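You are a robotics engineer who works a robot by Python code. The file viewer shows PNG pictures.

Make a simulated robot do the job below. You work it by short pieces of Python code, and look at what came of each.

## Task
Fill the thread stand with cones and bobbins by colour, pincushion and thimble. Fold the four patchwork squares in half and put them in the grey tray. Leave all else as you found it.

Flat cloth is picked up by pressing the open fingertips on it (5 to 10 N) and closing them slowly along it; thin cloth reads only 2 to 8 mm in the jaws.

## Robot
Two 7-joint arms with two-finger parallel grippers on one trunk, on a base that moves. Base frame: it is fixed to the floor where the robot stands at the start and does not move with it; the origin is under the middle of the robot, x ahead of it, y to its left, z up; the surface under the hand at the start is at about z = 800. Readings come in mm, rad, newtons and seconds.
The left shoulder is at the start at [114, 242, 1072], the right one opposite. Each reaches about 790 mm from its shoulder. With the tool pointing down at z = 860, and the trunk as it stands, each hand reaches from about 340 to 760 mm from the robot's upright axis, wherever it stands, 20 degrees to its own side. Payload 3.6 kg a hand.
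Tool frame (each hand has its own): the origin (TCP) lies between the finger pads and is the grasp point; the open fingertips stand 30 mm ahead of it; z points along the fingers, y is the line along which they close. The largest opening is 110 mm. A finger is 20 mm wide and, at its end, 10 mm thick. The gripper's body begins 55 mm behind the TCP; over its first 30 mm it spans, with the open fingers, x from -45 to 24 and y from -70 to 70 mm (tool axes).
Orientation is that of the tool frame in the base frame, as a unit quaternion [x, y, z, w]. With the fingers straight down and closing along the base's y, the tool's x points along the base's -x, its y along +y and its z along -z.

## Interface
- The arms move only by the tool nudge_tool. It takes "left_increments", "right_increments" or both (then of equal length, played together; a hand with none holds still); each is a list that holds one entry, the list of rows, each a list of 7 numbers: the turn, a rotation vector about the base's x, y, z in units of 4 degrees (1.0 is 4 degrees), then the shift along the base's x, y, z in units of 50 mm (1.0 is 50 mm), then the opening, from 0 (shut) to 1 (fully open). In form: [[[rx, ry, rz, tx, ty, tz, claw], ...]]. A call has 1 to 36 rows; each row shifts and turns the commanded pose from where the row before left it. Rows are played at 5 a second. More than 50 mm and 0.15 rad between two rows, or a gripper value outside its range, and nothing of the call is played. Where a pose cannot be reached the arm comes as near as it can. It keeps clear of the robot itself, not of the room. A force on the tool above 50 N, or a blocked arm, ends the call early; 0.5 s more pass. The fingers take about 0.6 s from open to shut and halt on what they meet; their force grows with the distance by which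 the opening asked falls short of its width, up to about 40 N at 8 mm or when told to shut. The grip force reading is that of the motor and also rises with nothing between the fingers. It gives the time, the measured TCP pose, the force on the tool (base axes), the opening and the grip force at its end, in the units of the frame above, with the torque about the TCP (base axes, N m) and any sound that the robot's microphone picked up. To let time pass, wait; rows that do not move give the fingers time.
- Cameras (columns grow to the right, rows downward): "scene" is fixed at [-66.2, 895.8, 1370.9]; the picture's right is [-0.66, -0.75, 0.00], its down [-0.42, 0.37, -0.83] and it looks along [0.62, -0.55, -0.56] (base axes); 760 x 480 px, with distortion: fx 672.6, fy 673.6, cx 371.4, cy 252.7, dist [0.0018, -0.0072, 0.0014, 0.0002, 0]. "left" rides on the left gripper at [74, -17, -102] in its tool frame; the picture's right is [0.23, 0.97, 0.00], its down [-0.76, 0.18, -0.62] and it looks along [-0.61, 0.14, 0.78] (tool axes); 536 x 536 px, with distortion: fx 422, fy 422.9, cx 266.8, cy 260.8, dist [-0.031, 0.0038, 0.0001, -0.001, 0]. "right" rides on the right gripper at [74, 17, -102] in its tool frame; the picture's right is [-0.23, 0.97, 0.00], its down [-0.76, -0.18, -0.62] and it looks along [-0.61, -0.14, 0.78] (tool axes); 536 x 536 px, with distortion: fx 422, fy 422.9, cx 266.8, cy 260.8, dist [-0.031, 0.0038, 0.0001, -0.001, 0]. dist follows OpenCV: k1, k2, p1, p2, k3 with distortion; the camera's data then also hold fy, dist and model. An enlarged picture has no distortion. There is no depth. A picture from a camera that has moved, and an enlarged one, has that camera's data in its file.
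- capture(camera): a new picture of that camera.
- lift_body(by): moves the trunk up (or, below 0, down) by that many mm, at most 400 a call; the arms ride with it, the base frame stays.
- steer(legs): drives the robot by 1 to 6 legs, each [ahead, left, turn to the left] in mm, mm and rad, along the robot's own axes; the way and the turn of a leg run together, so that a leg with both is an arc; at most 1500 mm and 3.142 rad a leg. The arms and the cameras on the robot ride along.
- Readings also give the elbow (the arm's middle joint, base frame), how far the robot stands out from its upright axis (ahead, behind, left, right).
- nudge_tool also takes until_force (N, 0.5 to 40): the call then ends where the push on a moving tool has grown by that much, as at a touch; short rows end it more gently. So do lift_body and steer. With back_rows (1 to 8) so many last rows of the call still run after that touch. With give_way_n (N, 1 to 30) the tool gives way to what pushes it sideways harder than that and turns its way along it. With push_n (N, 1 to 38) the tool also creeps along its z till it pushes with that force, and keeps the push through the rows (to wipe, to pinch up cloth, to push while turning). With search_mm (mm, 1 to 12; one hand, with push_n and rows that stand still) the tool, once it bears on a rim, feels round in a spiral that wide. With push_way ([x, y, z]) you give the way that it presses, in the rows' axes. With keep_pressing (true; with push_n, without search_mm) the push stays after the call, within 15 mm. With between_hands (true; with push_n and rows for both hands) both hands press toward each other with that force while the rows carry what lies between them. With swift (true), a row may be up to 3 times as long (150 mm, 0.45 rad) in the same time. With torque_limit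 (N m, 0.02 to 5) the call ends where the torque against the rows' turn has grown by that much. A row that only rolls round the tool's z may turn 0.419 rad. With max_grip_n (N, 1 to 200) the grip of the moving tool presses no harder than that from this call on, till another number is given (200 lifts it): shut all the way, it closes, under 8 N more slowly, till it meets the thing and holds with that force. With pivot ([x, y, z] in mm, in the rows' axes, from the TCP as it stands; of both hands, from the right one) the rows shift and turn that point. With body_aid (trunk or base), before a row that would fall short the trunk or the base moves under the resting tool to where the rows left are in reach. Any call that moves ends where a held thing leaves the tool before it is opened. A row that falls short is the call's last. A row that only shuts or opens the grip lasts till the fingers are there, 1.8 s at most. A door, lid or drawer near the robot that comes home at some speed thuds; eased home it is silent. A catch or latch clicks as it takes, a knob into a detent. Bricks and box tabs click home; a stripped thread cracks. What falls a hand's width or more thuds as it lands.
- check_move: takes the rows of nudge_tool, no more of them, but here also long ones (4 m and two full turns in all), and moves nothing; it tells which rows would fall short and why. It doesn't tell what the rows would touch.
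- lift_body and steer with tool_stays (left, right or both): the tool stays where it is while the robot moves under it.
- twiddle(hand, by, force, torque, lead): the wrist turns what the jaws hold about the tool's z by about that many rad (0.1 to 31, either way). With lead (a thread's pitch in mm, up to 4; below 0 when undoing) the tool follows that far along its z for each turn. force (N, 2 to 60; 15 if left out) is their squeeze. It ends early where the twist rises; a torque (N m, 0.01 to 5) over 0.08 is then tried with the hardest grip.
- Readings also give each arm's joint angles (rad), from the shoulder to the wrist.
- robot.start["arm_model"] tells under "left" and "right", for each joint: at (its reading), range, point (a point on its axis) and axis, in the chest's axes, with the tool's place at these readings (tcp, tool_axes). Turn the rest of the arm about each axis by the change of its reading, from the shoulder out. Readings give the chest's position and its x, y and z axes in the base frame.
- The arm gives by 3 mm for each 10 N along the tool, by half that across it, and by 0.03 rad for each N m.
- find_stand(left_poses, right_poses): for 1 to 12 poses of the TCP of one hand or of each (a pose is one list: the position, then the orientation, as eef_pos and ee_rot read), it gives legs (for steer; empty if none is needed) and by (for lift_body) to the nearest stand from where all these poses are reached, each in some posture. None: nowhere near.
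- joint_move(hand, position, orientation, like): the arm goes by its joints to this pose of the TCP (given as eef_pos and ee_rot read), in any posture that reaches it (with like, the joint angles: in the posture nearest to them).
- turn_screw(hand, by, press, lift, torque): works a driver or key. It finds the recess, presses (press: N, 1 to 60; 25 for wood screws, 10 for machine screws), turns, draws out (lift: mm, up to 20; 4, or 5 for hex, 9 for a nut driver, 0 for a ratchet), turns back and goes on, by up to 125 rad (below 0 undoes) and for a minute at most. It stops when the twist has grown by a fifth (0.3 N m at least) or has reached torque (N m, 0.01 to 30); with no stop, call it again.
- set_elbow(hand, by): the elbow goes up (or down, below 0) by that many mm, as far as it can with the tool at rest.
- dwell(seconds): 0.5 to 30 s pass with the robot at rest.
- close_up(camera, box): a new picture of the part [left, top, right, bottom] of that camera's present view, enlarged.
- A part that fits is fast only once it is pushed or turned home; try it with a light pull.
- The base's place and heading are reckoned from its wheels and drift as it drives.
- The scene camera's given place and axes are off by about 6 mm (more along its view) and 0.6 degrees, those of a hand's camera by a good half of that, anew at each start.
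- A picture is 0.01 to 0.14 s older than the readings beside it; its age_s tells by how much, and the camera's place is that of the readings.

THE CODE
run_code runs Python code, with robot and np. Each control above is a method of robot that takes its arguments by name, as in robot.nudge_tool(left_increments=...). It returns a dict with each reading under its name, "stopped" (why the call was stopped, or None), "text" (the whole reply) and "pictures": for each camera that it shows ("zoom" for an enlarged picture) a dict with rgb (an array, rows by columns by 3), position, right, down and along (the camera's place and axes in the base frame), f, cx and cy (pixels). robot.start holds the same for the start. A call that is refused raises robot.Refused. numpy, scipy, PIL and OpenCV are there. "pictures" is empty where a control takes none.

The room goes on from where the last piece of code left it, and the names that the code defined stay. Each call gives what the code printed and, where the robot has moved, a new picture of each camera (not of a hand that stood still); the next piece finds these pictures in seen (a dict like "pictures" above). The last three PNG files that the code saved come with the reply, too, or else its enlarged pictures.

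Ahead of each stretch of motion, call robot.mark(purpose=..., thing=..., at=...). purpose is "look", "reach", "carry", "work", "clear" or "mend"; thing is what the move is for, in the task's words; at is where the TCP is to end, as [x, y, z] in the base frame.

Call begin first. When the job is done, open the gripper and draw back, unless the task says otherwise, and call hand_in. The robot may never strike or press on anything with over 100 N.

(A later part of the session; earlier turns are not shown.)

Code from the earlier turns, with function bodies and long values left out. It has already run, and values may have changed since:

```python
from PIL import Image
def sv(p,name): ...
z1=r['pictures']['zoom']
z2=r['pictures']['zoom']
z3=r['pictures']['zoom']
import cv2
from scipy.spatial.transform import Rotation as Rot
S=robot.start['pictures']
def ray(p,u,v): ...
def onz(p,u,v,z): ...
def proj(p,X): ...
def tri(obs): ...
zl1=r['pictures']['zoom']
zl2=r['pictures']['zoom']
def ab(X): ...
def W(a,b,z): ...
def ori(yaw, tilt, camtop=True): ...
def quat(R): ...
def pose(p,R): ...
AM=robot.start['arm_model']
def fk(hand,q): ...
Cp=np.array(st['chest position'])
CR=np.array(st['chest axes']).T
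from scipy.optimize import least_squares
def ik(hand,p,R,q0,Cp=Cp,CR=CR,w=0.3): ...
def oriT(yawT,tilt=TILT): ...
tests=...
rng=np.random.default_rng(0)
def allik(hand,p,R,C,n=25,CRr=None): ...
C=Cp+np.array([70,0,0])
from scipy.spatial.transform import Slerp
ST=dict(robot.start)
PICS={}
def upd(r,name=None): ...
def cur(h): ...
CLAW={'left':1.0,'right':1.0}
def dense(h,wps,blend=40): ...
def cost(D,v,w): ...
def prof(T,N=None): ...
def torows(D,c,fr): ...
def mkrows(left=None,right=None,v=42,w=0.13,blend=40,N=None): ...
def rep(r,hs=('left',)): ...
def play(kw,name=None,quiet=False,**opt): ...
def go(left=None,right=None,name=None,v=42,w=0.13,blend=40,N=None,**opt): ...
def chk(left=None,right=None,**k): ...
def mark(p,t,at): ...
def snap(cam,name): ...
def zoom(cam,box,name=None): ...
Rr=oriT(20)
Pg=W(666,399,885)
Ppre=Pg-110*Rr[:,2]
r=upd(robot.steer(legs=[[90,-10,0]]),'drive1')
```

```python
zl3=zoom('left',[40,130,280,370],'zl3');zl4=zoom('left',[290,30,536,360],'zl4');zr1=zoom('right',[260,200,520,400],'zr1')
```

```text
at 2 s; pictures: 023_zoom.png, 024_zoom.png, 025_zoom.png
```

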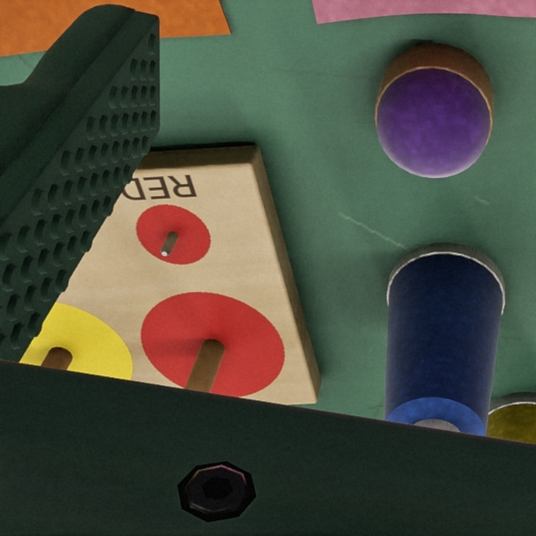

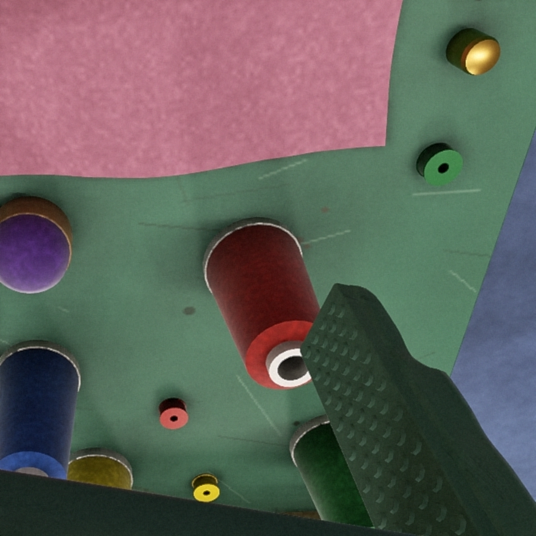

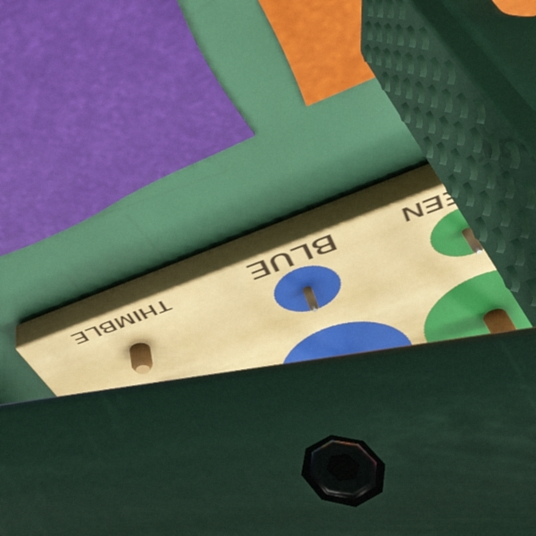

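```python
for n,p in dict(z1=z1,z2=z2,z3=z3,zl1=zl1,zl2=zl2).items():
    p=dict(p);p['st']=dict(robot.start);PICS[n]=p
CAM={'z1':'scene','z2':'scene','z3':'scene','zs1':'scene','zs2':'scene','zs3':'scene','s_scene':'scene','zl1':'left','zl2':'left','zl3':'left','zl4':'left','zr1':'right','s_left':'left','s_right':'right','drive1_right':'right','drive1_left':'left'}
OBS=[]
def ob(lm,*a):
    for i in range(0,len(a),3): OBS.append((lm,a[i],a[i+1],a[i+2]))
ob('pinkA','z2',455,354,'zl1',291,272,'zl4',386,145)
ob('pinkB','z2',637,179,'zl2',276,166,'zl3',317,24)
ob('orA','z2',659,157,'zl2',193,176,'zl3',231,34)
ob('orB','z1',611,290,'s_right',401,291,'zr1',307,105)
ob('puA','z1',624,270,'s_right',379,302,'zr1',256,135)
ob('orC','s_scene',612,241,'s_right',307,69)
ob('puD','s_scene',615,230,'s_right',269,99)
ob('puB','z3',233,308,'s_right',198,372,'drive1_right',180,325)
ob('puC','z3',580,391,'s_right',43,230)
ob('bbob','z2',561.5,436.5,'zl1',379,84)
ob('gbob','z2',410,365.5,'zl4',443,168)
ob('rbob','z2',369,179,'zl4',174,418.5)
ob('ybob','z2',276,164.5,'zl4',206.5,493)
ob('rcone','z2',427,153,'zl1',200,484,'zl4',291,368)
ob('rpin','zs1',380.5,337.5,'zl3',173.5,234.5)
ob('rpeg','zs1',214,284,'zl3',213,345)
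ob('bpin','zs2',386,343,'zr1',307.5,288.5)
ob('tpegtop','zs2',521,200,'zr1',142,369)
ob('spot','z2',508,429,'zl1',367,151)
ob('bcone','z2',467,44);ob('ycone','z2',346,28);ob('gcone','z2',194,134)
ob('ypin','zs1',504,240.5);ob('gpin','zs1',615.5,152);ob('ypeg','zs1',342.5,192);ob('gpeg','zs1',458,108);ob('bpeg','zs2',198.5,294)
GROUP={}
for n in['pinkA','pinkB','orA','orB','puA','orC','puD','puB','puC','spot']:GROUP[n]='table'
for n in['bbob','gbob','rbob','ybob']:GROUP[n]='bob'
for n in['rcone','bcone','ycone','gcone']:GROUP[n]='cone'
for n in['rpin','ypin','gpin','bpin','rpeg','ypeg','gpeg','bpeg']:GROUP[n]='stand'
GZ={'table':800.,'bob':812.,'cone':913.,'stand':816.}
CAL={c:np.zeros(6) for c in('scene','left','right')};LM={};PE={}
def camof(n): return CAM.get(n) or n.split('_')[-1]
def pkey(p,c): return (c,)+tuple(np.round(p['position'],0))
def corr(p,c,cal=None,pe=None):
    cal=CAL[c] if cal is None else cal
    Rm=np.column_stack([p['right'],p['down'],p['along']]);U,_,Vt=np.linalg.svd(Rm);Rm=U@Vt
    pos=np.array(p['position'],float)+Rm@cal[:3];Rm=Rm@Rot.from_rotvec(cal[3:]).as_matrix()
    if pe is not None: pos=pos+pe[:3];Rm=Rot.from_rotvec(pe[3:]).as_matrix()@Rm
    q=dict(p);q.update(position=pos,right=Rm[:,0],down=Rm[:,1],along=Rm[:,2]);return q
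def BA(verbose=True,zt=None):
    lms=sorted({o[0] for o in OBS});keys=sorted({pkey(PICS[o[1]],camof(o[1])) for o in OBS if camof(o[1])!='scene'});gs=sorted(GZ)
    nrm=[]
    for lm,n,u,v in OBS:
        p=PICS[n];o,d=ray(p,u,v);nrm.append(np.array([d@p['right'],d@p['down']])/(d@p['along']))
        if lm not in LM: LM[lm]=onz(corr(p,camof(n)),u,v,GZ.get(GROUP.get(lm),825))
    x0=np.r_[np.concatenate([CAL[c] for c in CAL]),np.concatenate([PE.get(k,np.zeros(6)) for k in keys]),np.concatenate([LM[l] for l in lms]),[GZ[g] for g in gs]]
    names=sorted({o[1] for o in OBS})
    def unp(x):
        cal={c:x[6*i:6*i+6] for i,c in enumerate(CAL)};i0=18
        pe={k:x[i0+6*i:i0+6*i+6] for i,k in enumerate(keys)};i0+=6*len(keys)
        lm={k:x[i0+3*i:i0+3*i+3] for i,k in enumerate(lms)};i0+=3*len(lms)
        return cal,pe,lm,dict(zip(gs,x[i0:]))
    def f(x,det=False):
        cal,pe,lm,gz=unp(x);cp={}
        for n in names:
            c=camof(n);cp[n]=corr(PICS[n],c,cal[c],pe.get(pkey(PICS[n],c)))
        r=[]
        for (l,n,u,v),m in zip(OBS,nrm):
            p=cp[n];X=lm[l]-p['position'];e=np.array([X@p['right'],X@p['down']])/(X@p['along'])-m
            r.append(e/np.hypot(1.0/p['f'],0.0004))
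        if det: return r
        for c in cal: r.append(cal[c]/(np.array([4,4,7,.007,.007,.007]) if c=='scene' else np.array([2,2,3,.004,.004,.004])))
        for k in pe: r.append(pe[k]/np.array([1.8,1.8,1.8,.004,.004,.004]))
        r.append([(lm[l][2]-gz[GROUP[l]])/(1.0 if GROUP[l]=='table' else 0.4) for l in lms if l in GROUP])
        r.append([(lm[l][2]-825)/50 for l in lms if l not in GROUP])
        if zt: r.append([(gz['table']-zt)/0.7])
        return np.concatenate(r)
    s=least_squares(f,x0,x_scale='jac',loss='soft_l1',f_scale=2.0,max_nfev=30)
    cal,pe,lm,gz=unp(s.x);CAL.update(cal);PE.update(pe);LM.update(lm);GZ.update(gz)
    r=f(s.x,True)
    if verbose:
        print('cost',s.cost,'GZ',{k:round(v,1) for k,v in GZ.items()})
        for c in CAL: print(c,CAL[c][:3],np.degrees(CAL[c][3:]))
        for k in keys: print(k[0],np.array(k[1:]),PE[k][:3],np.degrees(PE[k][3:]))
        print('bad',[(o[0],o[1],e.round(1)) for o,e in zip(OBS,r) if np.linalg.norm(e)>2.5])
BA()
for l in LM: print(l,ab(LM[l]).round(1))
```

```text
Traceback (most recent call last):
  File "code11", line 80, in <module>
    BA()
    ~~^^
  File "code11", line 45, in BA
    lms=sorted({o[0] for o in OBS});keys=sorted({pkey(PICS[o[1]],camof(o[1])) for o in OBS if camof(o[1])!='scene'});gs=sorted(GZ)
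                                                      ~~~~^^^^^^
KeyError: 'drive1_right'
at 2 s; pictures: none, as the robot has not moved
```

```python
snap('right','drive1');snap('left','drive1')
BA()
for l in LM: print(l,ab(LM[l]).round(1))
```

```text
cost 16.8814002021458 GZ {'table': np.float64(801.8), 'bob': np.float64(811.9), 'cone': np.float64(909.8), 'stand': np.float64(819.7)}
scene [-2.1   1.74  5.02] [ 0.36 -0.71 -0.3 ]
left [-0.25  2.08 -4.63] [-0.25 -0.1   0.05]
right [-0.39 -2.04  2.23] [ 0.26  0.06 -0.02]
left [ 272.  438. 1173.] [ 0.59 -0.47  1.06] [ 0.03 -0.07 -0.08]
left [ 364.  427. 1173.] [-0.18  0.36  0.98] [-0.02 -0.17 -0.02]
right [ 277.   35. 1140.] [-0.26 -0.06 -0.54] [0.01 0.1  0.08]
right [ 367.   25. 1140.] [-0.47 -0.1  -1.01] [ 0.07  0.12 -0.03]
bad []
pinkA [610.5 467.8 802.8]
pinkB [618.6 216.9 801.3]
orA [620.9 179.7 802. ]
orB [615.6 -71.5 801.4]
puA [620.2 -98.  801.2]
orC [362.5 -61.2 802.3]
puD [368.  -96.9 802.2]
puB [ 621.7 -347.1  802.4]
puC [ 368.8 -348.6  801.6]
bbob [497.7 493.3 811.9]
gbob [622.1 499.  811.8]
rbob [802.3 354.2 811.9]
ybob [885.1 382.7 811.9]
rcone [682.1 400.  909.8]
rpin [709.6 134.9 819.8]
rpeg [779.6 136.  819.7]
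bpin [ 712.6 -107.1  819.7]
tpegtop [ 714.9 -204.2  832.3]
spot [536.9 499.4 801.1]
bcone [764.  258.  909.8]
ycone [871.3 293.1 909.8]
gcone [845.1 475.6 909.8]
ypin [710.5  54.1 819.7]
gpin [711.6 -26.8 819.7]
ypeg [780.6  55.7 819.7]
gpeg [781.9 -25.  819.7]
bpeg [ 782.4 -105.2  819.7]
at 2 s; pictures: none, as the robot has not moved
```

```python
def CP(n):
    c=camof(n);return corr(PICS[n],c,None,PE.get(pkey(PICS[n],c)))
def height_at(n,u,v,XY):
    o,d=ray(CP(n),u,v);t=((XY[:2]-o[:2])@d[:2])/(d[:2]@d[:2]);X=o+t*d;return X[2],np.linalg.norm(X[:2]-XY[:2])
def width(n,u1,v1,u2,v2,X):
    p=CP(n);o,d1=ray(p,u1,v1);o,d2=ray(p,u2,v2);return np.linalg.norm(d1-d2)*np.linalg.norm(X-o)
print('peg top',height_at('zs1',204.5,105,LM['rpeg']),'dia',width('zs1',197,250,229,250,LM['rpeg']),'disc',width('zs1',111,284,317,284,LM['rpeg']))
print('pin top',height_at('zs1',379.5,300,LM['rpin']),'dia',width('zs1',373.5,320,387,320,LM['rpin']),'disc',width('zs1',331,337,430,337,LM['rpin']))
print('tpeg dia',width('zs2',503,220,538.5,220,LM['tpegtop']))
za=zoom('scene',[210,245,330,355],'za');zb=zoom('scene',[220,375,350,457],'zb');zc=zoom('scene',[290,230,400,310],'zc')
def longrows(h,seq):
    p,R=cur(h);rows=[]
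    for P,Rn in seq:
        rows.append([float(x) for x in np.r_[np.degrees(Rot.from_matrix(Rn@R.T).as_rotvec())/4,(P-p)/50,0.7]]);p,R=P,Rn
    return rows
Rr=oriT(20);Pg=LM['rcone']-[0,0,28];Ppre=Pg-110*Rr[:,2]
seq=[(Ppre,Rr),(Pg,Rr),(W(780,136,1000),oriT(0)),(W(764,258,900),oriT(10)),(W(782,-105,1000),oriT(-5)),(W(765,-198,870),oriT(15))]
print(robot.check_move(left_increments=[longrows('left',seq)])['text'])
C=np.array(ST['chest position']);CR1=np.array(ST['chest axes']).T
ql,ep,er=ik('left',Ppre,Rr,np.array([1.8,1.6,-1.7,2.0,1.5,-1.0,-1.8]),C,CR1);print(ql,ep)
qs=np.array(ST['left_joint angles'])
for t in np.linspace(0,1,9):
    p,R,pts,_=fk('left',qs+(ql-qs)*t);print((CR1@p+C).round(0),(CR1@R[:,2]).round(2),(CR1@pts[3]+C).round(0))
```

```text
peg top (np.float64(890.1794355221834), np.float64(0.33591047795524226)) dia 11.275129168752967 disc 72.60043675435949
pin top (np.float64(834.9194740391007), np.float64(0.00576403053900441)) dia 4.6353474180525875 disc 33.996910060901094
tpeg dia 11.970686961697512
every row is in reach
[ 1.79  1.89 -1.31  2.17  1.77 -1.68 -1.7 ] 0.00048034797155291353
[ 436.  443. 1072.] [-0.01 -0.   -1.  ] [ 149.  461. 1277.]
[ 427.  474. 1059.] [ 0.05  0.03 -1.  ] [ 128.  475. 1253.]
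[ 421.  499. 1043.] [ 0.1   0.07 -0.99] [ 112.  488. 1226.]
[ 420.  518. 1026.] [ 0.15  0.11 -0.98] [ 103.  499. 1198.]
[ 425.  532. 1009.] [ 0.2   0.14 -0.97] [  99.  509. 1171.]
[435. 541. 994.] [ 0.25  0.18 -0.95] [ 101.  518. 1144.]
[451. 545. 982.] [ 0.3   0.22 -0.93] [ 108.  525. 1120.]
[471. 545. 975.] [ 0.36  0.27 -0.89] [ 119.  531. 1099.]
[495. 542. 975.] [ 0.43  0.31 -0.85] [ 134.  536. 1082.]
at 2 s; pictures: scene, 028_zoom.png, 029_zoom.png, 030_zoom.png
```

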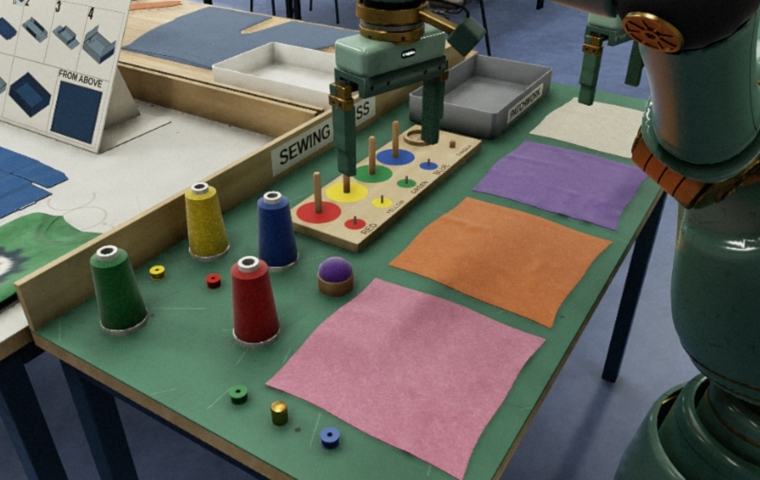

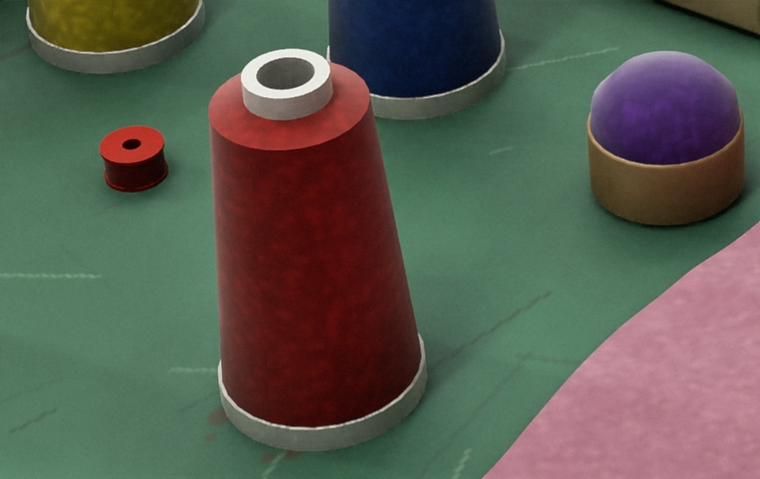

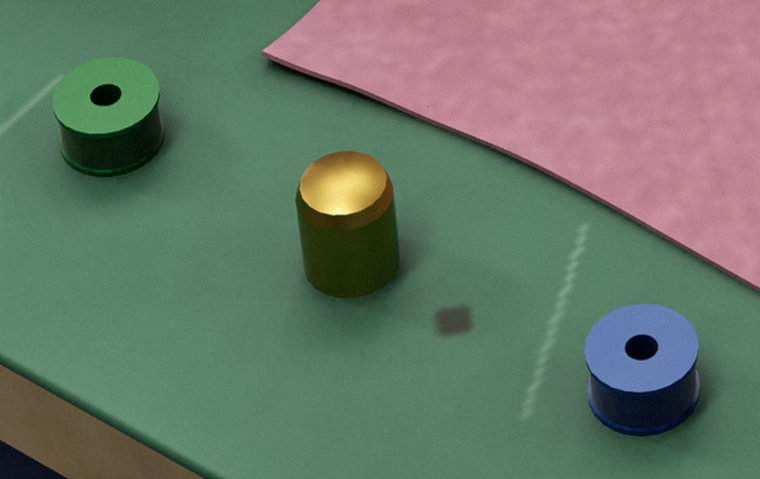

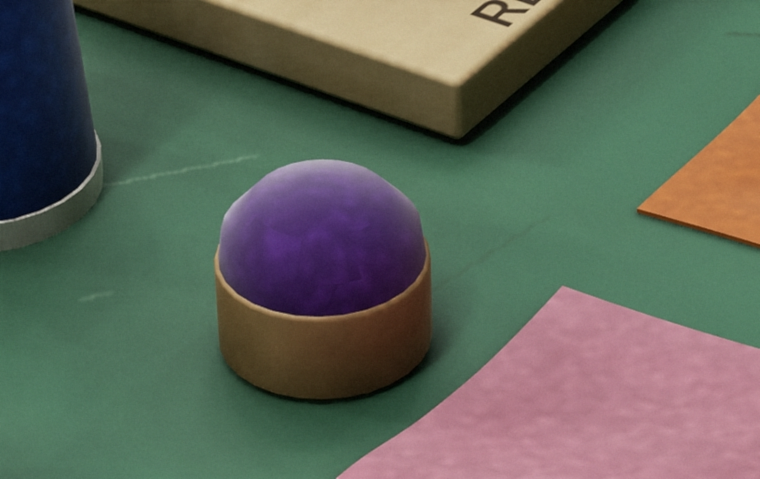

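```python
for n in('za','zb','zc'):CAM[n]='scene'
ob('rcone','za',285.5,72);ob('rbob','za',131.5,144);ob('gbob','zb',106,94.5);ob('bbob','zb',641.5,347);ob('pinkA','zb',262,52);ob('spot','zb',453,320);ob('pinkB','zc',562,286);ob('orA','zc',637,210)
Ppre=Pg-115*Rr[:,2]
mark('reach','red cone',Ppre)
r=upd(robot.joint_move(hand='left',position=[float(x) for x in Ppre],orientation=[float(x) for x in quat(Rr)],like=[1.85,1.7,-1.6,2.15,1.7,-1.4,-1.7]));rep(r)
print(Ppre,ST['left_elbow'])
p=snap('left','pre_r')
```

```text
t 4.7 stopped None
left ab [625.4 379.2 979. ] xyz [492.9, 540.4, 979.0] F [-0.2, 0.0, -0.1] open 110.0 grip 0.0 q [ 1.84  1.89 -1.33  2.17  1.8  -1.72 -1.7 ]
[492.39 540.14 979.29] [135.0, 536.9, 1078.0]
at 5 s; pictures: scene, left
```

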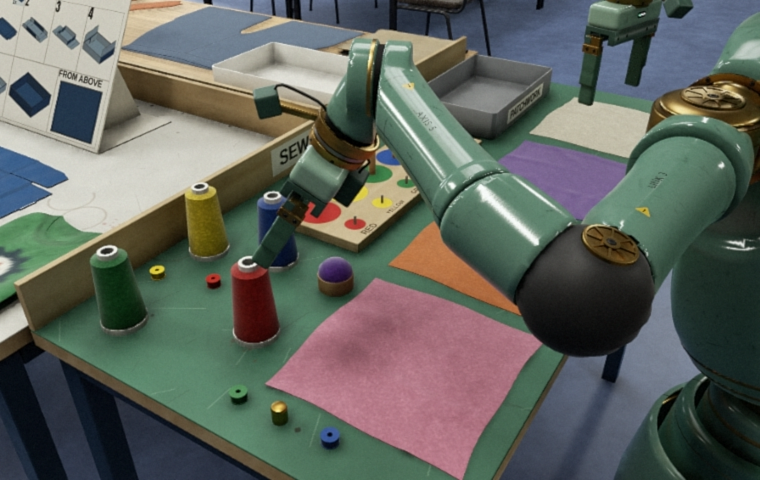

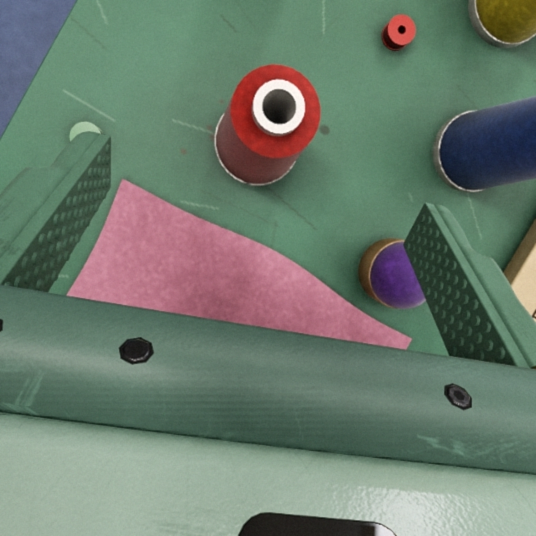

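```python
def toolpt(p,h,v):
    s=p['st'];return np.array(s[h+'_eef_pos'])+Rot.from_quat(s[h+'_ee_rot']).as_matrix()@np.array(v,float)
def draw(p,pts,name,cols=None,scale=1):
    im=np.ascontiguousarray(np.array(p['rgb']).astype('uint8'))
    if scale!=1: im=cv2.resize(im,None,fx=scale,fy=scale,interpolation=cv2.INTER_CUBIC)
    for i,X in enumerate(pts):
        u,v=(proj(p,X)+0.5)*scale-0.5 if len(X)==3 else (np.array(X)+0.5)*scale-0.5
        if abs(u)<5000 and abs(v)<5000: cv2.drawMarker(im,(int(round(u)),int(round(v))),(255,0,0) if cols is None else cols[i],cv2.MARKER_CROSS,9,1)
    Image.fromarray(im).save(name)
a=zoom('left',[60,110,160,210],'fL_left');b=zoom('left',[380,180,480,280],'fR_left');c=zoom('left',[200,0,440,200],'zpr_left')
tips=[(x,y,30) for x in(-10,10) for y in(-55,55)]
for n in('fL_left','fR_left'):
    q=PICS[n];print([proj(q,toolpt(q,'left',t)) for t in tips]);q=CP(n);print([proj(q,toolpt(q,'left',t)) for t in tips])
for l in('rcone','rbob','pinkA','pinkB'):print(l,proj(CP('pre_r_left'),LM[l]),proj(CP('zpr_left'),LM[l]))
```

```text
[array([265.04, 434.26]), array([1793.74,  733.38]), array([264.77, 153.59]), array([1915.63,  505.36])]
[array([297.27, 406.14]), array([1782.14,  697.38]), array([298.8 , 132.67]), array([1899.49,  473.71])]
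[array([-1430.15,    63.97]), array([ 97.25, 362.84]), array([-1430.42,  -216.46]), array([219.03, 135.02])]
[array([-1397.94,    35.88]), array([ 85.66, 326.87]), array([-1396.42,  -237.36]), array([202.91, 103.39])]
rcone [274.78  98.11] [165.85 267.19]
rbob [399.28  19.48] [443.61  89.14]
pinkA [117.5  172.38] [-181.29  430.82]
pinkB [410.35 331.68] [465.28 781.8 ]
at 5 s; pictures: 036_zoom.png, 037_zoom.png, 038_zoom.png
```

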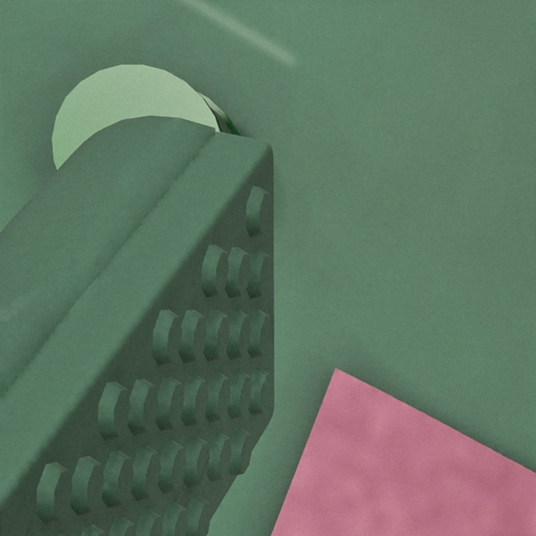

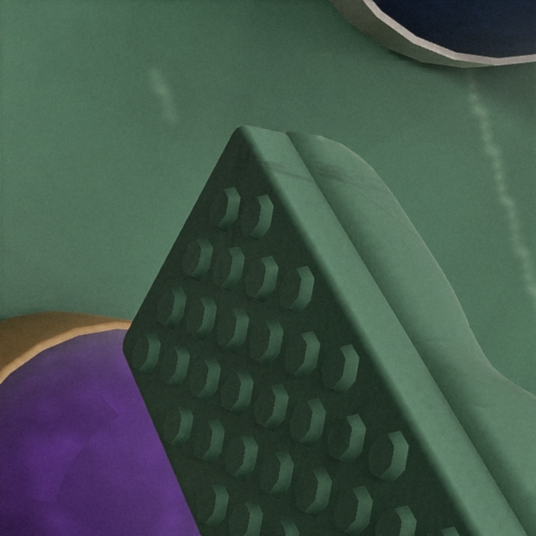

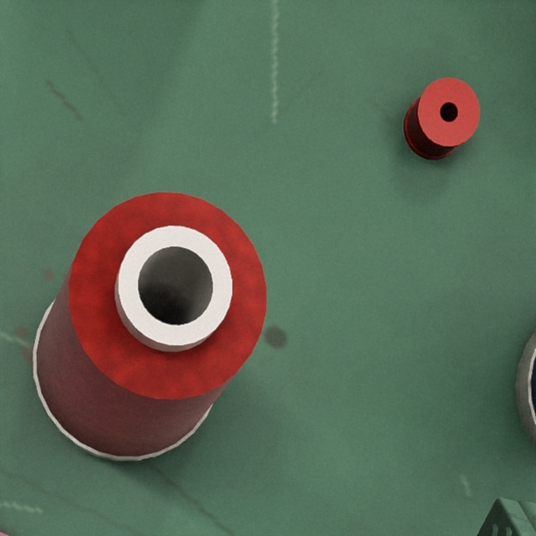

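```python
FOBS=[('fL_left',(10,-1),273,143),('fL_left',(-10,-1),273,413),('fR_left',(10,1),239,122),('fR_left',(-10,1),122,349)]
FD={'left':np.zeros(2),'right':np.zeros(2)}
def BA(verbose=True,zt=None):
    lms=sorted({o[0] for o in OBS});keys=sorted({pkey(PICS[o[1]],camof(o[1])) for o in OBS if camof(o[1])!='scene'});gs=sorted(GZ)
    nrm=[]
    def nr(p,u,v):
        o,d=ray(p,u,v);return np.array([d@p['right'],d@p['down']])/(d@p['along'])
    for lm,n,u,v in OBS:
        p=PICS[n];nrm.append(nr(p,u,v))
        if lm not in LM: LM[lm]=onz(corr(p,camof(n)),u,v,GZ.get(GROUP.get(lm),825))
    fn=[nr(PICS[n],u,v) for n,_,u,v in FOBS]
    x0=np.r_[np.concatenate([CAL[c] for c in CAL]),FD['left'],FD['right'],np.concatenate([PE.get(k,np.zeros(6)) for k in keys]),np.concatenate([LM[l] for l in lms]),[GZ[g] for g in gs]]
    names=sorted({o[1] for o in OBS})
    base={}
    for n in set(names)|{o[0] for o in FOBS}:
        q=corr(PICS[n],camof(n),np.zeros(6));base[n]=(q['position'],np.column_stack([q['right'],q['down'],q['along']]),camof(n),pkey(PICS[n],camof(n)))
    tl={n:(np.array(PICS[n]['st'][camof(n)+'_eef_pos']),Rot.from_quat(PICS[n]['st'][camof(n)+'_ee_rot']).as_matrix()) for n in {o[0] for o in FOBS}}
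    def unp(x):
        cal={c:x[6*i:6*i+6] for i,c in enumerate(CAL)};fd={'left':x[18:20],'right':x[20:22]};i0=22
        pe={k:x[i0+6*i:i0+6*i+6] for i,k in enumerate(keys)};i0+=6*len(keys)
        lm={k:x[i0+3*i:i0+3*i+3] for i,k in enumerate(lms)};i0+=3*len(lms)
        return cal,fd,pe,lm,dict(zip(gs,x[i0:]))
    rv=lambda v:cv2.Rodrigues(np.array(v,float))[0]
    def f(x,det=False):
        cal,fd,pe,lm,gz=unp(x);cp={};c0={};cR={c:rv(cal[c][3:]) for c in cal};pR={k:rv(pe[k][3:]) for k in pe}
        for n,(pos,Rm,c,k) in base.items():
            pos=pos+Rm@cal[c][:3];Rm=Rm@cR[c];c0[n]=(pos,Rm)
            if k in pe: pos=pos+pe[k][:3];Rm=pR[k]@Rm
            cp[n]=(pos,Rm)
        r=[]
        for (l,n,u,v),m in zip(OBS,nrm):
            X=(lm[l]-cp[n][0])@cp[n][1];r.append((X[:2]/X[2]-m)/np.hypot(1.0/PICS[n]['f'],0.0004))
        if det: return r
        for (n,(fx,sy),u,v),m in zip(FOBS,fn):
            c=camof(n);X=(tl[n][0]+tl[n][1]@np.array([fx,sy*(55+fd[c][0]),30+fd[c][1]])-c0[n][0])@c0[n][1];r.append((X[:2]/X[2]-m)/0.002)
        for c in fd: r.append((fd[c]-[0.5,0])/[0.7,0.4])
        for c in cal: r.append(cal[c]/(np.array([4,4,7,.007,.007,.007]) if c=='scene' else np.array([2,2,3,.004,.004,.004])))
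        for k in pe: r.append(pe[k]/np.array([2,2,2,.005,.005,.005]))
        r.append([(lm[l][2]-gz[GROUP[l]])/(1.0 if GROUP[l]=='table' else 0.4) for l in lms if l in GROUP])
        r.append([(lm[l][2]-825)/50 for l in lms if l not in GROUP])
        if zt: r.append([(gz['table']-zt)/0.7])
        return np.concatenate(r)
    s=least_squares(f,x0,x_scale='jac',loss='soft_l1',f_scale=2.0,max_nfev=25)
    cal,fd,pe,lm,gz=unp(s.x);CAL.update(cal);PE.update(pe);LM.update(lm);GZ.update(gz);FD.update(fd)
    r=f(s.x,True)
    if verbose:
        print('cost',round(s.cost,1),'GZ',{k:round(float(v),1) for k,v in GZ.items()},FD)
        for c in CAL: print(c,CAL[c][:3],np.degrees(CAL[c][3:]))
        for k in keys: print(k[0],np.array(k[1:]),PE[k][:3],np.degrees(PE[k][3:]))
        print('bad',[(o[0],o[1],e.round(1)) for o,e in zip(OBS,r) if np.linalg.norm(e)>2.5])
ob('rcone','zpr_left',175.5,285);ob('rbob','zpr_left',449,112);ob('pinkA','fL_left',335,368);ob('pinkB','pre_r_left',411,339)
ob('spot2','zpr_left',276,337,'zl4',189,311);GROUP['spot2']='table'
BA()
def C0(n): return corr(PICS[n],camof(n))   # camera in the arm's own reckoning
print(ab(LM['rcone']),ab(onz(C0('zpr_left'),175.5,285,GZ['cone'])))
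print('neck',width('zpr_left',117,285,232,285,LM['rcone']),'hole',width('zpr_left',138,285,213,285,LM['rcone']))
```

```text
cost 24.6 GZ {'table': 800.3, 'bob': 810.2, 'cone': 908.3, 'stand': 818.2} {'left': array([ 1.5 , -0.06]), 'right': array([0.5, 0. ])}
scene [-4.05  4.44  9.58] [ 0.45 -0.52 -0.34]
left [-0.55  1.47 -2.79] [-0.01 -0.19  0.03]
right [-0.8  -2.04  2.83] [ 0.29 -0.02 -0.03]
left [ 272.  438. 1173.] [ 0.93 -0.64  1.22] [ 0.1  -0.14 -0.15]
left [ 364.  427. 1173.] [-0.18  0.53  1.01] [-0.01 -0.24 -0.12]
left [ 490.  560. 1104.] [-0.46  0.03  1.07] [ 0.3  -0.14  0.28]
right [ 277.   35. 1140.] [-0.21 -0.25 -0.78] [-0.02  0.19  0.08]
right [ 367.   25. 1140.] [-0.66 -0.36 -1.33] [ 0.06  0.22 -0.06]
bad []
[681.56 398.63 908.32] [680.92 397.42 908.32]
neck 24.07385791315242 hole 15.71468990944382
at 5 s; pictures: none, as the robot has not moved
```

```python
Pg=onz(C0('zpr_left'),175.5,285,GZ['cone'])-[0,0,28]
mark('reach','red cone',Pg)
go(left=[(Pg,Rr,72)],right=[(np.array([420,-230,1040]),)],name='g_r',v=40)
def grip(h,mm,n=1,name=None,**o):
    return play({h+'_increments':[[[0,0,0,0,0,0,mm/110.]]*n]},name,**o)
r=grip('left',0,name='gr_r',max_grip_n=25)
print(ST['left_moment'],ST['left_elbow'],ST['chest position'])
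```

```text
t 7.3 stopped None
left ab [680.6 396.9 879.7] xyz [540.8, 572.9, 879.7] F [0.0, 0.2, -0.2] open 71.1 grip 0.1 q [ 1.72  1.77 -1.58  1.97  1.44 -1.29 -1.8 ]
right ab [ 338.1 -339.3 1040.3] xyz [420.1, -230.0, 1040.3] F [0.2, -0.1, 0.0] open 110.0 grip 0.1 q [ 2.64  1.03 -1.75  2.42  2.86 -1.97  2.01]
t 8.5 stopped None
left ab [680.4 397.1 880.4] xyz [540.6, 573.0, 880.4] F [-0.8, 0.0, 0.9] open 49.3 grip 22.8 q [ 1.72  1.77 -1.57  1.97  1.44 -1.29 -1.8 ]
[0.02, -0.01, -0.01] [172.1, 542.9, 1075.8] [185.6, -10.6, 1076.9]
at 9 s; pictures: scene, right, left
```

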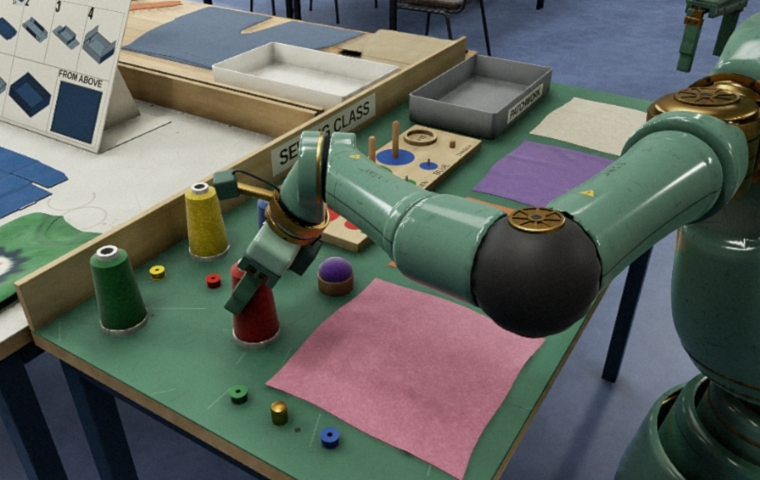

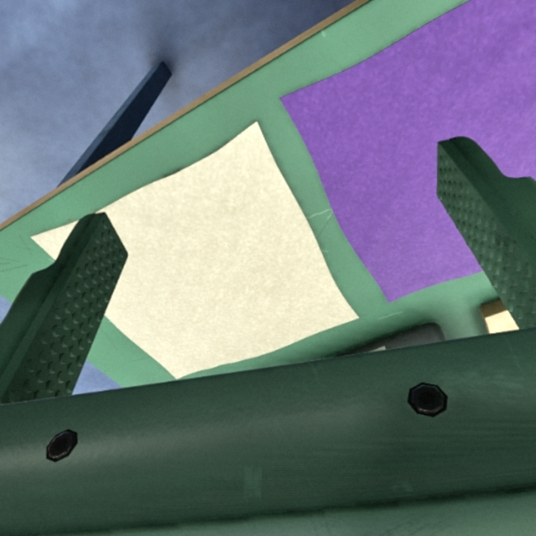

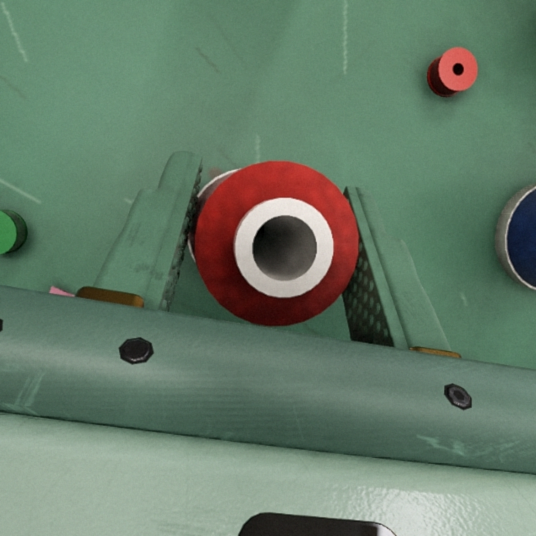

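```python
snap('right','gr_r')
def circ(p,u,v,r,rr=None,n=72,show=None,ellipse=True):
    # refine a circular edge near (u,v,r) by strongest radial colour step; returns centre, mean radius, rms, inlier share
    im=cv2.GaussianBlur(np.array(p['rgb']).astype(np.float32),(0,0),0.8);rr=rr or max(3,0.25*r)
    for it in range(3):
        ang=np.linspace(0,2*np.pi,n,endpoint=False);rs=np.arange(r-rr,r+rr,0.25)
        mx=(u+np.outer(np.cos(ang),rs)).astype(np.float32);my=(v+np.outer(np.sin(ang),rs)).astype(np.float32)
        pr=cv2.remap(im,mx,my,cv2.INTER_LINEAR,borderMode=cv2.BORDER_REPLICATE);g=np.linalg.norm(pr[:,4:]-pr[:,:-4],axis=2)
        k=g.argmax(1);rad=rs[2:-2][k];P=np.c_[u+rad*np.cos(ang),v+rad*np.sin(ang)]
        def res(x):
            d=P-x[:2];a=np.arctan2(d[:,1],d[:,0]);return np.r_[np.linalg.norm(d,axis=1)-x[2]-x[3]*np.cos(2*a)-x[4]*np.sin(2*a),x[3:]*(0.5 if ellipse else 50)]
        s=least_squares(res,[u,v,r,0,0],loss='cauchy',f_scale=0.6);u,v,r=s.x[:3];rr=max(2.5,rr*0.7,np.hypot(*s.x[3:])+2)
    e=res(s.x)[:n];return np.array([u,v,r,np.mean(np.abs(e)<1)])
h0=snap('left','gr_r');print(circ(h0,285,246,32),circ(h0,284,247,49))
print('cone top in arm reckoning',ab(onz(C0('gr_r_left'),*circ(h0,285,246,32)[:2],GZ['cone'])))
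ob('rbob','gr_r_left',*circ(h0,458,69,6)[:2])
R0T=oriT(0)
Ph=LM['rpeg']*[1,1,0]+[0,0,984]
mark('carry','red cone',Ph-[0,0,86])
p0=cur('left')[0]
go(left=[(p0+[0,0,135],Rr),(Ph+[0,0,28],R0T),(Ph,R0T)],blend=[60,25],name='h_r')
print(ST['left_moment'],ST['left_elbow'])
```

```text
[284.28 247.7   32.45   1.  ] [283.58 247.18  49.68   1.  ]
cone top in arm reckoning [681.28 397.83 908.32]
t 11.9 stopped None
left ab [778.3 135.6 984.4] xyz [708.4, 349.8, 984.4] F [-0.1, 0.2, -1.1] open 49.3 grip 22.4 q [ 1.83  1.05 -1.32  1.78  1.72 -1.82 -1.59]
[0.0, -0.02, -0.03] [385.1, 488.0, 1077.0]
at 12 s; pictures: scene, left
```

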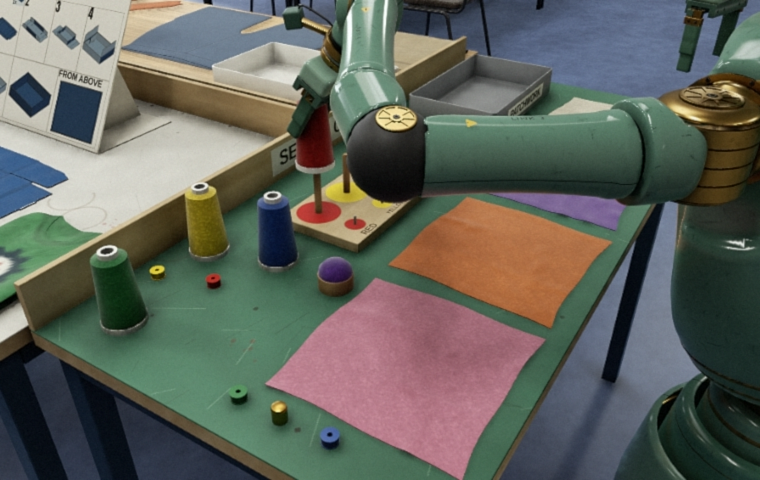

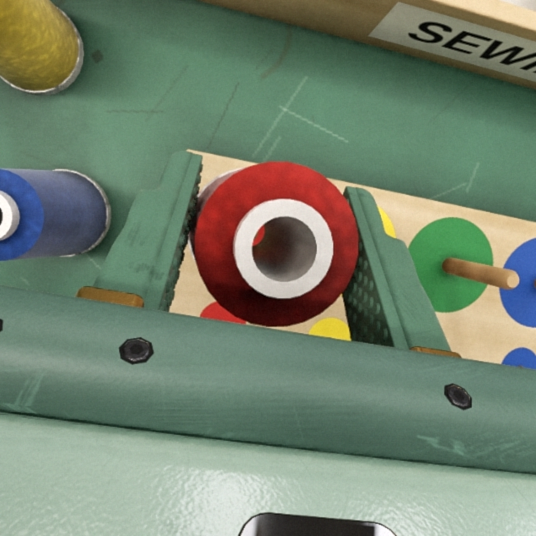

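```python
h1=snap('left','h_r');print(circ(h1,285,246,32),circ(h1,284,247,49))
a=zoom('scene',[275,120,375,235],'zh_r_scene');b=zoom('left',[390,195,536,341],'zh_r_left');c=zoom('left',[170,180,370,380],'zh_r2_left')
for l in('gpeg','bpeg','ypin','rpin','rpeg'): print(l,proj(CP('h_r_left'),LM[l]),proj(CP('zh_r_left'),LM[l]),proj(CP('zh_r2_left'),LM[l]))
print('peg top',proj(CP('zh_r2_left'),LM['rpeg']+[0,0,70]),proj(CP('zh_r_left'),LM['gpeg']+[0,0,70]))
```

```text
[283.94 248.74  32.47   1.  ] [282.92 247.93  49.86   0.99]
gpeg [452.42 260.82] [226.55 242.03] [758.05 216.42]
bpeg [544.51 278.3 ] [566.49 305.33] [1011.57  263.63]
ypin [332.82 335.92] [-205.77  510.78] [435.63 416.85]
rpin [224.62 320.  ] [-593.62  453.55] [146.37 374.17]
rpeg [241.19 223.21] [-534.26  107.72] [190.64 116.26]
peg top [210.72 130.48] [463.97 296.98]
at 12 s; pictures: 047_zoom.png, 048_zoom.png, 049_zoom.png
```

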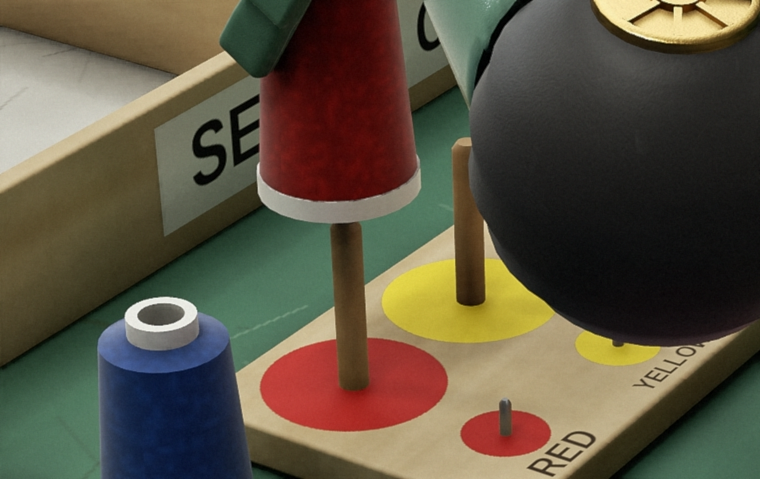

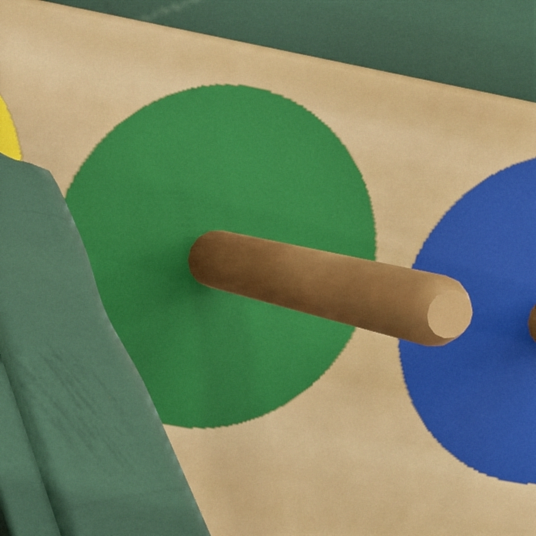

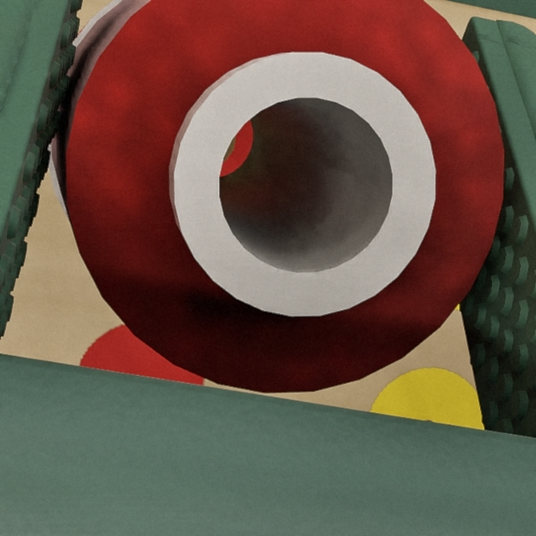

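```python
def fitdisc(n,X,rad,search=5.0,cam=None,nang=90,show=None,fit_r=False,mask=None):
    # fit a horizontal circle of given radius (mm) at height X[2] to colour edges in picture n; returns centre, inlier share
    p=cam or CP(n);X=np.array(X,float).copy()
    im=cv2.GaussianBlur(np.array(p['rgb']).astype(np.float32),(0,0),0.8)
    K=np.array([[p['f'],0,p['cx']],[0,p.get('fy',p['f']),p['cy']],[0,0,1.]]);dist=np.array(p['dist'],float) if p.get('dist') is not None else np.zeros(5)
    Rm=np.column_stack([p['right'],p['down'],p['along']])
    ang=np.linspace(0,2*np.pi,nang,endpoint=False);U=np.c_[np.cos(ang),np.sin(ang),0*ang]
    def sample(c,rs):
        P=c[None,None]+U[:,None,:]*rs[None,:,None];uv=cv2.projectPoints(((P-p['position'])@Rm).reshape(-1,3),np.zeros(3),np.zeros(3),K,dist)[0].reshape(nang,len(rs),2).astype(np.float32)
        ok=(uv[...,0]>1)&(uv[...,0]<im.shape[1]-2)&(uv[...,1]>1)&(uv[...,1]<im.shape[0]-2)
        return cv2.remap(im,uv[...,0],uv[...,1],cv2.INTER_LINEAR,borderMode=cv2.BORDER_REPLICATE),ok,uv
    mmpp=np.linalg.norm(X-p['position'])/p['f'];st=mmpp/3
    rs=np.arange(max(rad-1.5*search,0.2),rad+1.5*search,st);pr,ok,uv=sample(X,rs)
    g=np.linalg.norm(pr[:,6:]-pr[:,:-6],axis=2)*(ok[:,6:]&ok[:,:-6]);rc=rs[3:-3]
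    gs=np.minimum(g,60);best=None
    ds=np.arange(-search,search+1e-6,max(mmpp*0.7,search/25))
    for dx in ds:
        for dy in ds:
            al=dx*U[:,0]+dy*U[:,1];rr=al+np.sqrt(np.maximum(rad**2-(dx*dx+dy*dy-al*al),0));k=np.clip(np.round((rr-rc[0])/st).astype(int),0,len(rc)-1)
            s=gs[np.arange(nang),k].sum()
            if best is None or s>best[0]: best=(s,dx,dy)
    X[:2]+=best[1:]
    for it in range(2):
        wdt=max(3*mmpp,0.04*rad if fit_r else 0.02*rad);rs=np.arange(rad-wdt-3*st,rad+wdt+3*st,st);pr,ok,uv=sample(X,rs)
        g=np.linalg.norm(pr[:,6:]-pr[:,:-6],axis=2)*(ok[:,6:]&ok[:,:-6]);k=g.argmax(1);good=(g.max(1)>14)&(k>0)&(k<g.shape[1]-1)
        P=X[:2]+U[good,:2]*rs[3:-3][k[good]][:,None]
        res=lambda x:np.r_[np.linalg.norm(P-x[:2],axis=1)-x[2],(x[2]-rad)*(0.01 if fit_r else 30)]
        s=least_squares(res,[X[0],X[1],rad],loss='cauchy',f_scale=0.6*mmpp);X[:2]=s.x[:2]
        if fit_r: rad=s.x[2]
    inl=np.sum(np.abs(res(s.x)[:-1])<mmpp)/nang
    if show:
        o=np.ascontiguousarray(np.array(p['rgb']).astype('uint8'))
        for q in sample(X,np.array([rad]))[2][::2,0]:
            if abs(q).max()<3000: cv2.circle(o,(int(round(q[0])),int(round(q[1]))),1,(255,0,255),-1)
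        Image.fromarray(o).save(show)
    return X,round(float(inl),2),round(float(rad),2)
for n,l,rad in[('zs1','rpeg',36),('zs1','ypeg',36),('zs1','gpeg',36),('zs2','bpeg',36),('zs2','gpeg',36),('zs1','rpin',17),('zs1','ypin',17),('zs1','gpin',17),('zs2','bpin',17),('zl3','rpeg',36),('zl3','rpin',17),('zr1','bpin',17),('zh_r_left','gpeg',36)]:
    X,i,r=fitdisc(n,LM[l],rad,fit_r=True);print(n,l,ab(X)-ab(LM[l]),i,r)
for n,l,rad in[('zh_r_left','gpeg',36),('zh_r_left','bpeg',36),('zh_r2_left','ypin',17),('zh_r2_left','rpin',17)]:
    X,i,r=fitdisc(n,LM[l],rad);print(n,l,ab(X)-ab(LM[l]),i,r)
d=zoom('left',[225,205,295,275],'zh_r3_left')
```

```text
zs1 rpeg [ 0.98 -0.72  0.  ] 0.93 36.24
zs1 ypeg [ 0.86 -0.89  0.  ] 0.89 36.23
zs1 gpeg [ 0.43 -0.58  0.  ] 0.77 36.24
zs2 bpeg [ 0.92 -0.88  0.  ] 0.79 36.25
zs2 gpeg [ 0.38 -0.68  0.  ] 0.6 36.21
zs1 rpin [ 0.34 -0.51  0.  ] 0.94 16.97
zs1 ypin [ 0.46 -0.29  0.  ] 0.9 16.96
zs1 gpin [0.4  0.07 0.  ] 0.93 16.99
zs2 bpin [0.19 0.03 0.  ] 0.93 16.98
zl3 rpeg [ 0.85 -0.47  0.  ] 0.86 36.29
zl3 rpin [ 0.09 -0.06  0.  ] 1.0 17.02
zr1 bpin [ 0.13 -0.41  0.  ] 0.99 16.92
zh_r_left gpeg [-3.88  1.82  0.  ] 0.67 36.18
zh_r_left gpeg [-3.87  1.81  0.  ] 0.68 36.0
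zh_r_left bpeg [-3.72  2.22  0.  ] 0.34 36.0
zh_r2_left ypin [-3.42  1.86  0.  ] 0.33 17.0
zh_r2_left rpin [-3.02  1.25  0.  ] 0.18 17.0
at 12 s; pictures: 050_zoom.png
```

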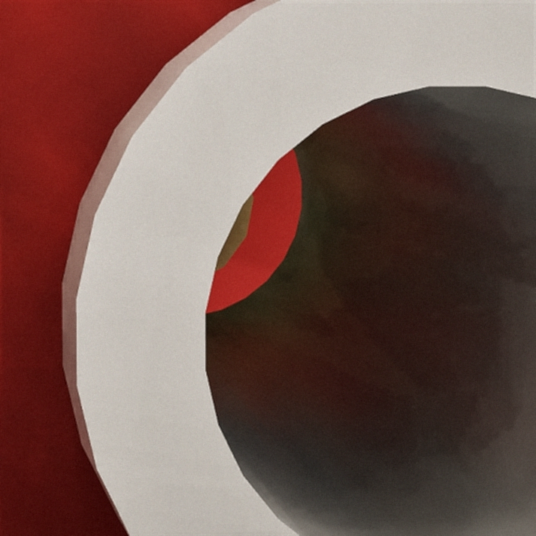

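```python
def rel(h,steps,claw=None):
    c=CLAW[h] if claw is None else claw/110.
    return {h+'_increments':[[[0,0,0]+[float(x) for x in np.array(s)/50]+[c] for s in steps]]}
def setobs(n,l,X):
    global OBS
    OBS[:]=[o for o in OBS if not(o[0]==l and o[1]==n)];u,v=proj(CP(n),X);OBS.append((l,n,float(u),float(v)))
for n,l,rad in[('zs1','rpeg',36.2),('zs1','ypeg',36.2),('zs1','gpeg',36.2),('zs2','bpeg',36.2),('zs1','rpin',17),('zs1','ypin',17),('zs1','gpin',17),('zs2','bpin',17),('zl3','rpeg',36.2),('zl3','rpin',17),('zr1','bpin',17),('zh_r_left','gpeg',36.2),('zh_r_left','bpeg',36.2),('zh_r2_left','ypin',17)]:
    setobs(n,l,fitdisc(n,LM[l],rad)[0])
d=W(-1.8,-0.8,0)
mark('carry','red cone',cur('left')[0]+d-[0,0,86])
r=play(rel('left',[d+[0,0,-5]]+[[0,0,-5]]*17),name='dn_r',until_force=6)
print(r['text'][-400:])
```

```text
t 16.3 stopped stopped in row 18 (left hand): the force on the tool changed by as much as was asked; the commanded pose now lies on the row's line, as far along as the tool got
left ab [777.1 134.4 900.4] xyz [707.5, 348.3, 900.4] F [0.4, -0.5, 1.2] open 49.3 grip 22.3 q [ 1.64  1.07 -1.35  1.82  1.49 -1.61 -1.6 ]
 (down, up): [-190.0, 573.0]
robot x, y, heading: [91.4, -9.8, -0.002]
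stands out: [650.0, 300.0, 570.0, 560.0]
chest position: [185.9, -10.6, 1076.9]
chest axes: [[0.9647, -0.0021, -0.2634], [0.0022, 1.0, 0.0], [0.2634, -0.0006, 0.9647]]
stopped in row 18 (left hand): the force on the tool changed by as much as was asked; the commanded pose now lies on the row's line, as far along as the tool got
at 16 s; pictures: scene, left
```

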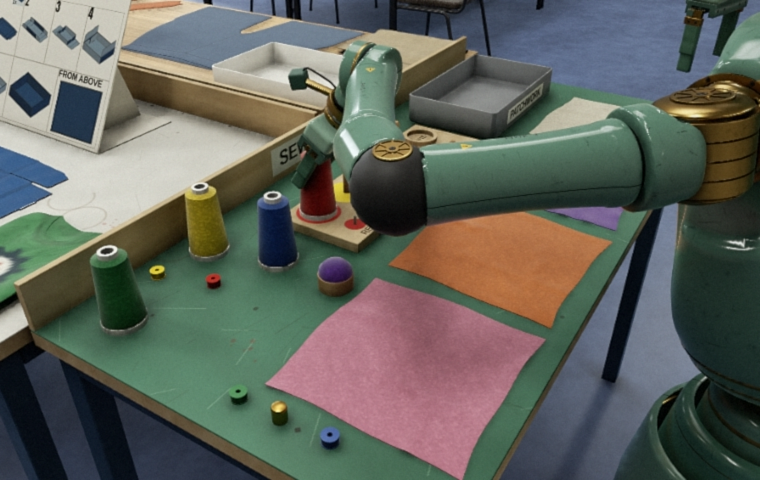

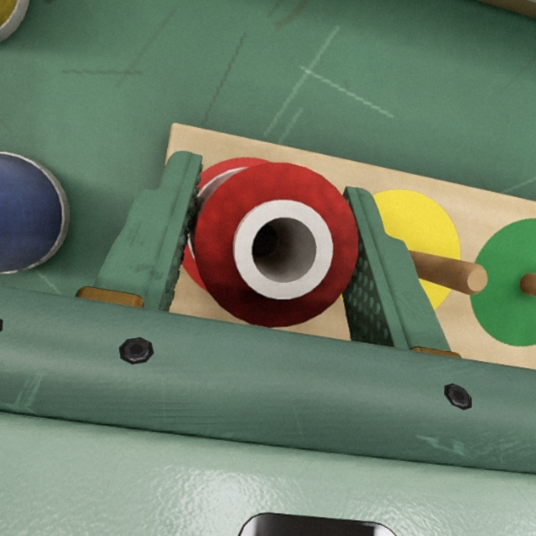

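```python
snap('left','dn_r')
zz=zoom('left',[330,170,536,376],'zdn_r_left')
for l in('ypeg','gpeg'):
    X,i,r_=fitdisc('zdn_r_left',LM[l],36.2,search=6);print(l,ab(X)-ab(LM[l]),i);setobs('zdn_r_left',l,X)
p0,R=cur('left')
mark('clear','red cone',p0-80*R0T[:,2])
grip('left',64,quiet=True)
Pg=LM['bcone']-[0,0,28];Ppre=Pg-100*R0T[:,2]
mark('reach','blue cone',Ppre)
go(left=[(p0-85*R0T[:,2],R0T,64),(Ppre,R0T,76)],blend=25,name='pre_b')
zz=zoom('left',[130,0,430,300],'zpre_b_left')
X,i,r_=fitdisc('zpre_b_left',LM['bcone'],12,search=8,cam=C0('zpre_b_left'),fit_r=True,show='f.png');print(ab(X),i,r_,ab(LM['bcone']))
```

```text
ypeg [-2.9  0.7  0. ] 0.39
gpeg [-3.64  1.23  0.  ] 0.47
t 18.9 stopped None
left ab [709.  258.1 965.7] xyz [607.3, 447.8, 965.7] F [0.2, -0.1, 0.1] open 76.4 grip 0.0 q [ 1.7   1.51 -1.24  2.05  1.73 -1.63 -1.82]
[762.24 255.66 908.32] 1.0 11.99 [761.94 257.86 908.32]
at 19 s; pictures: scene, left, f.png
```

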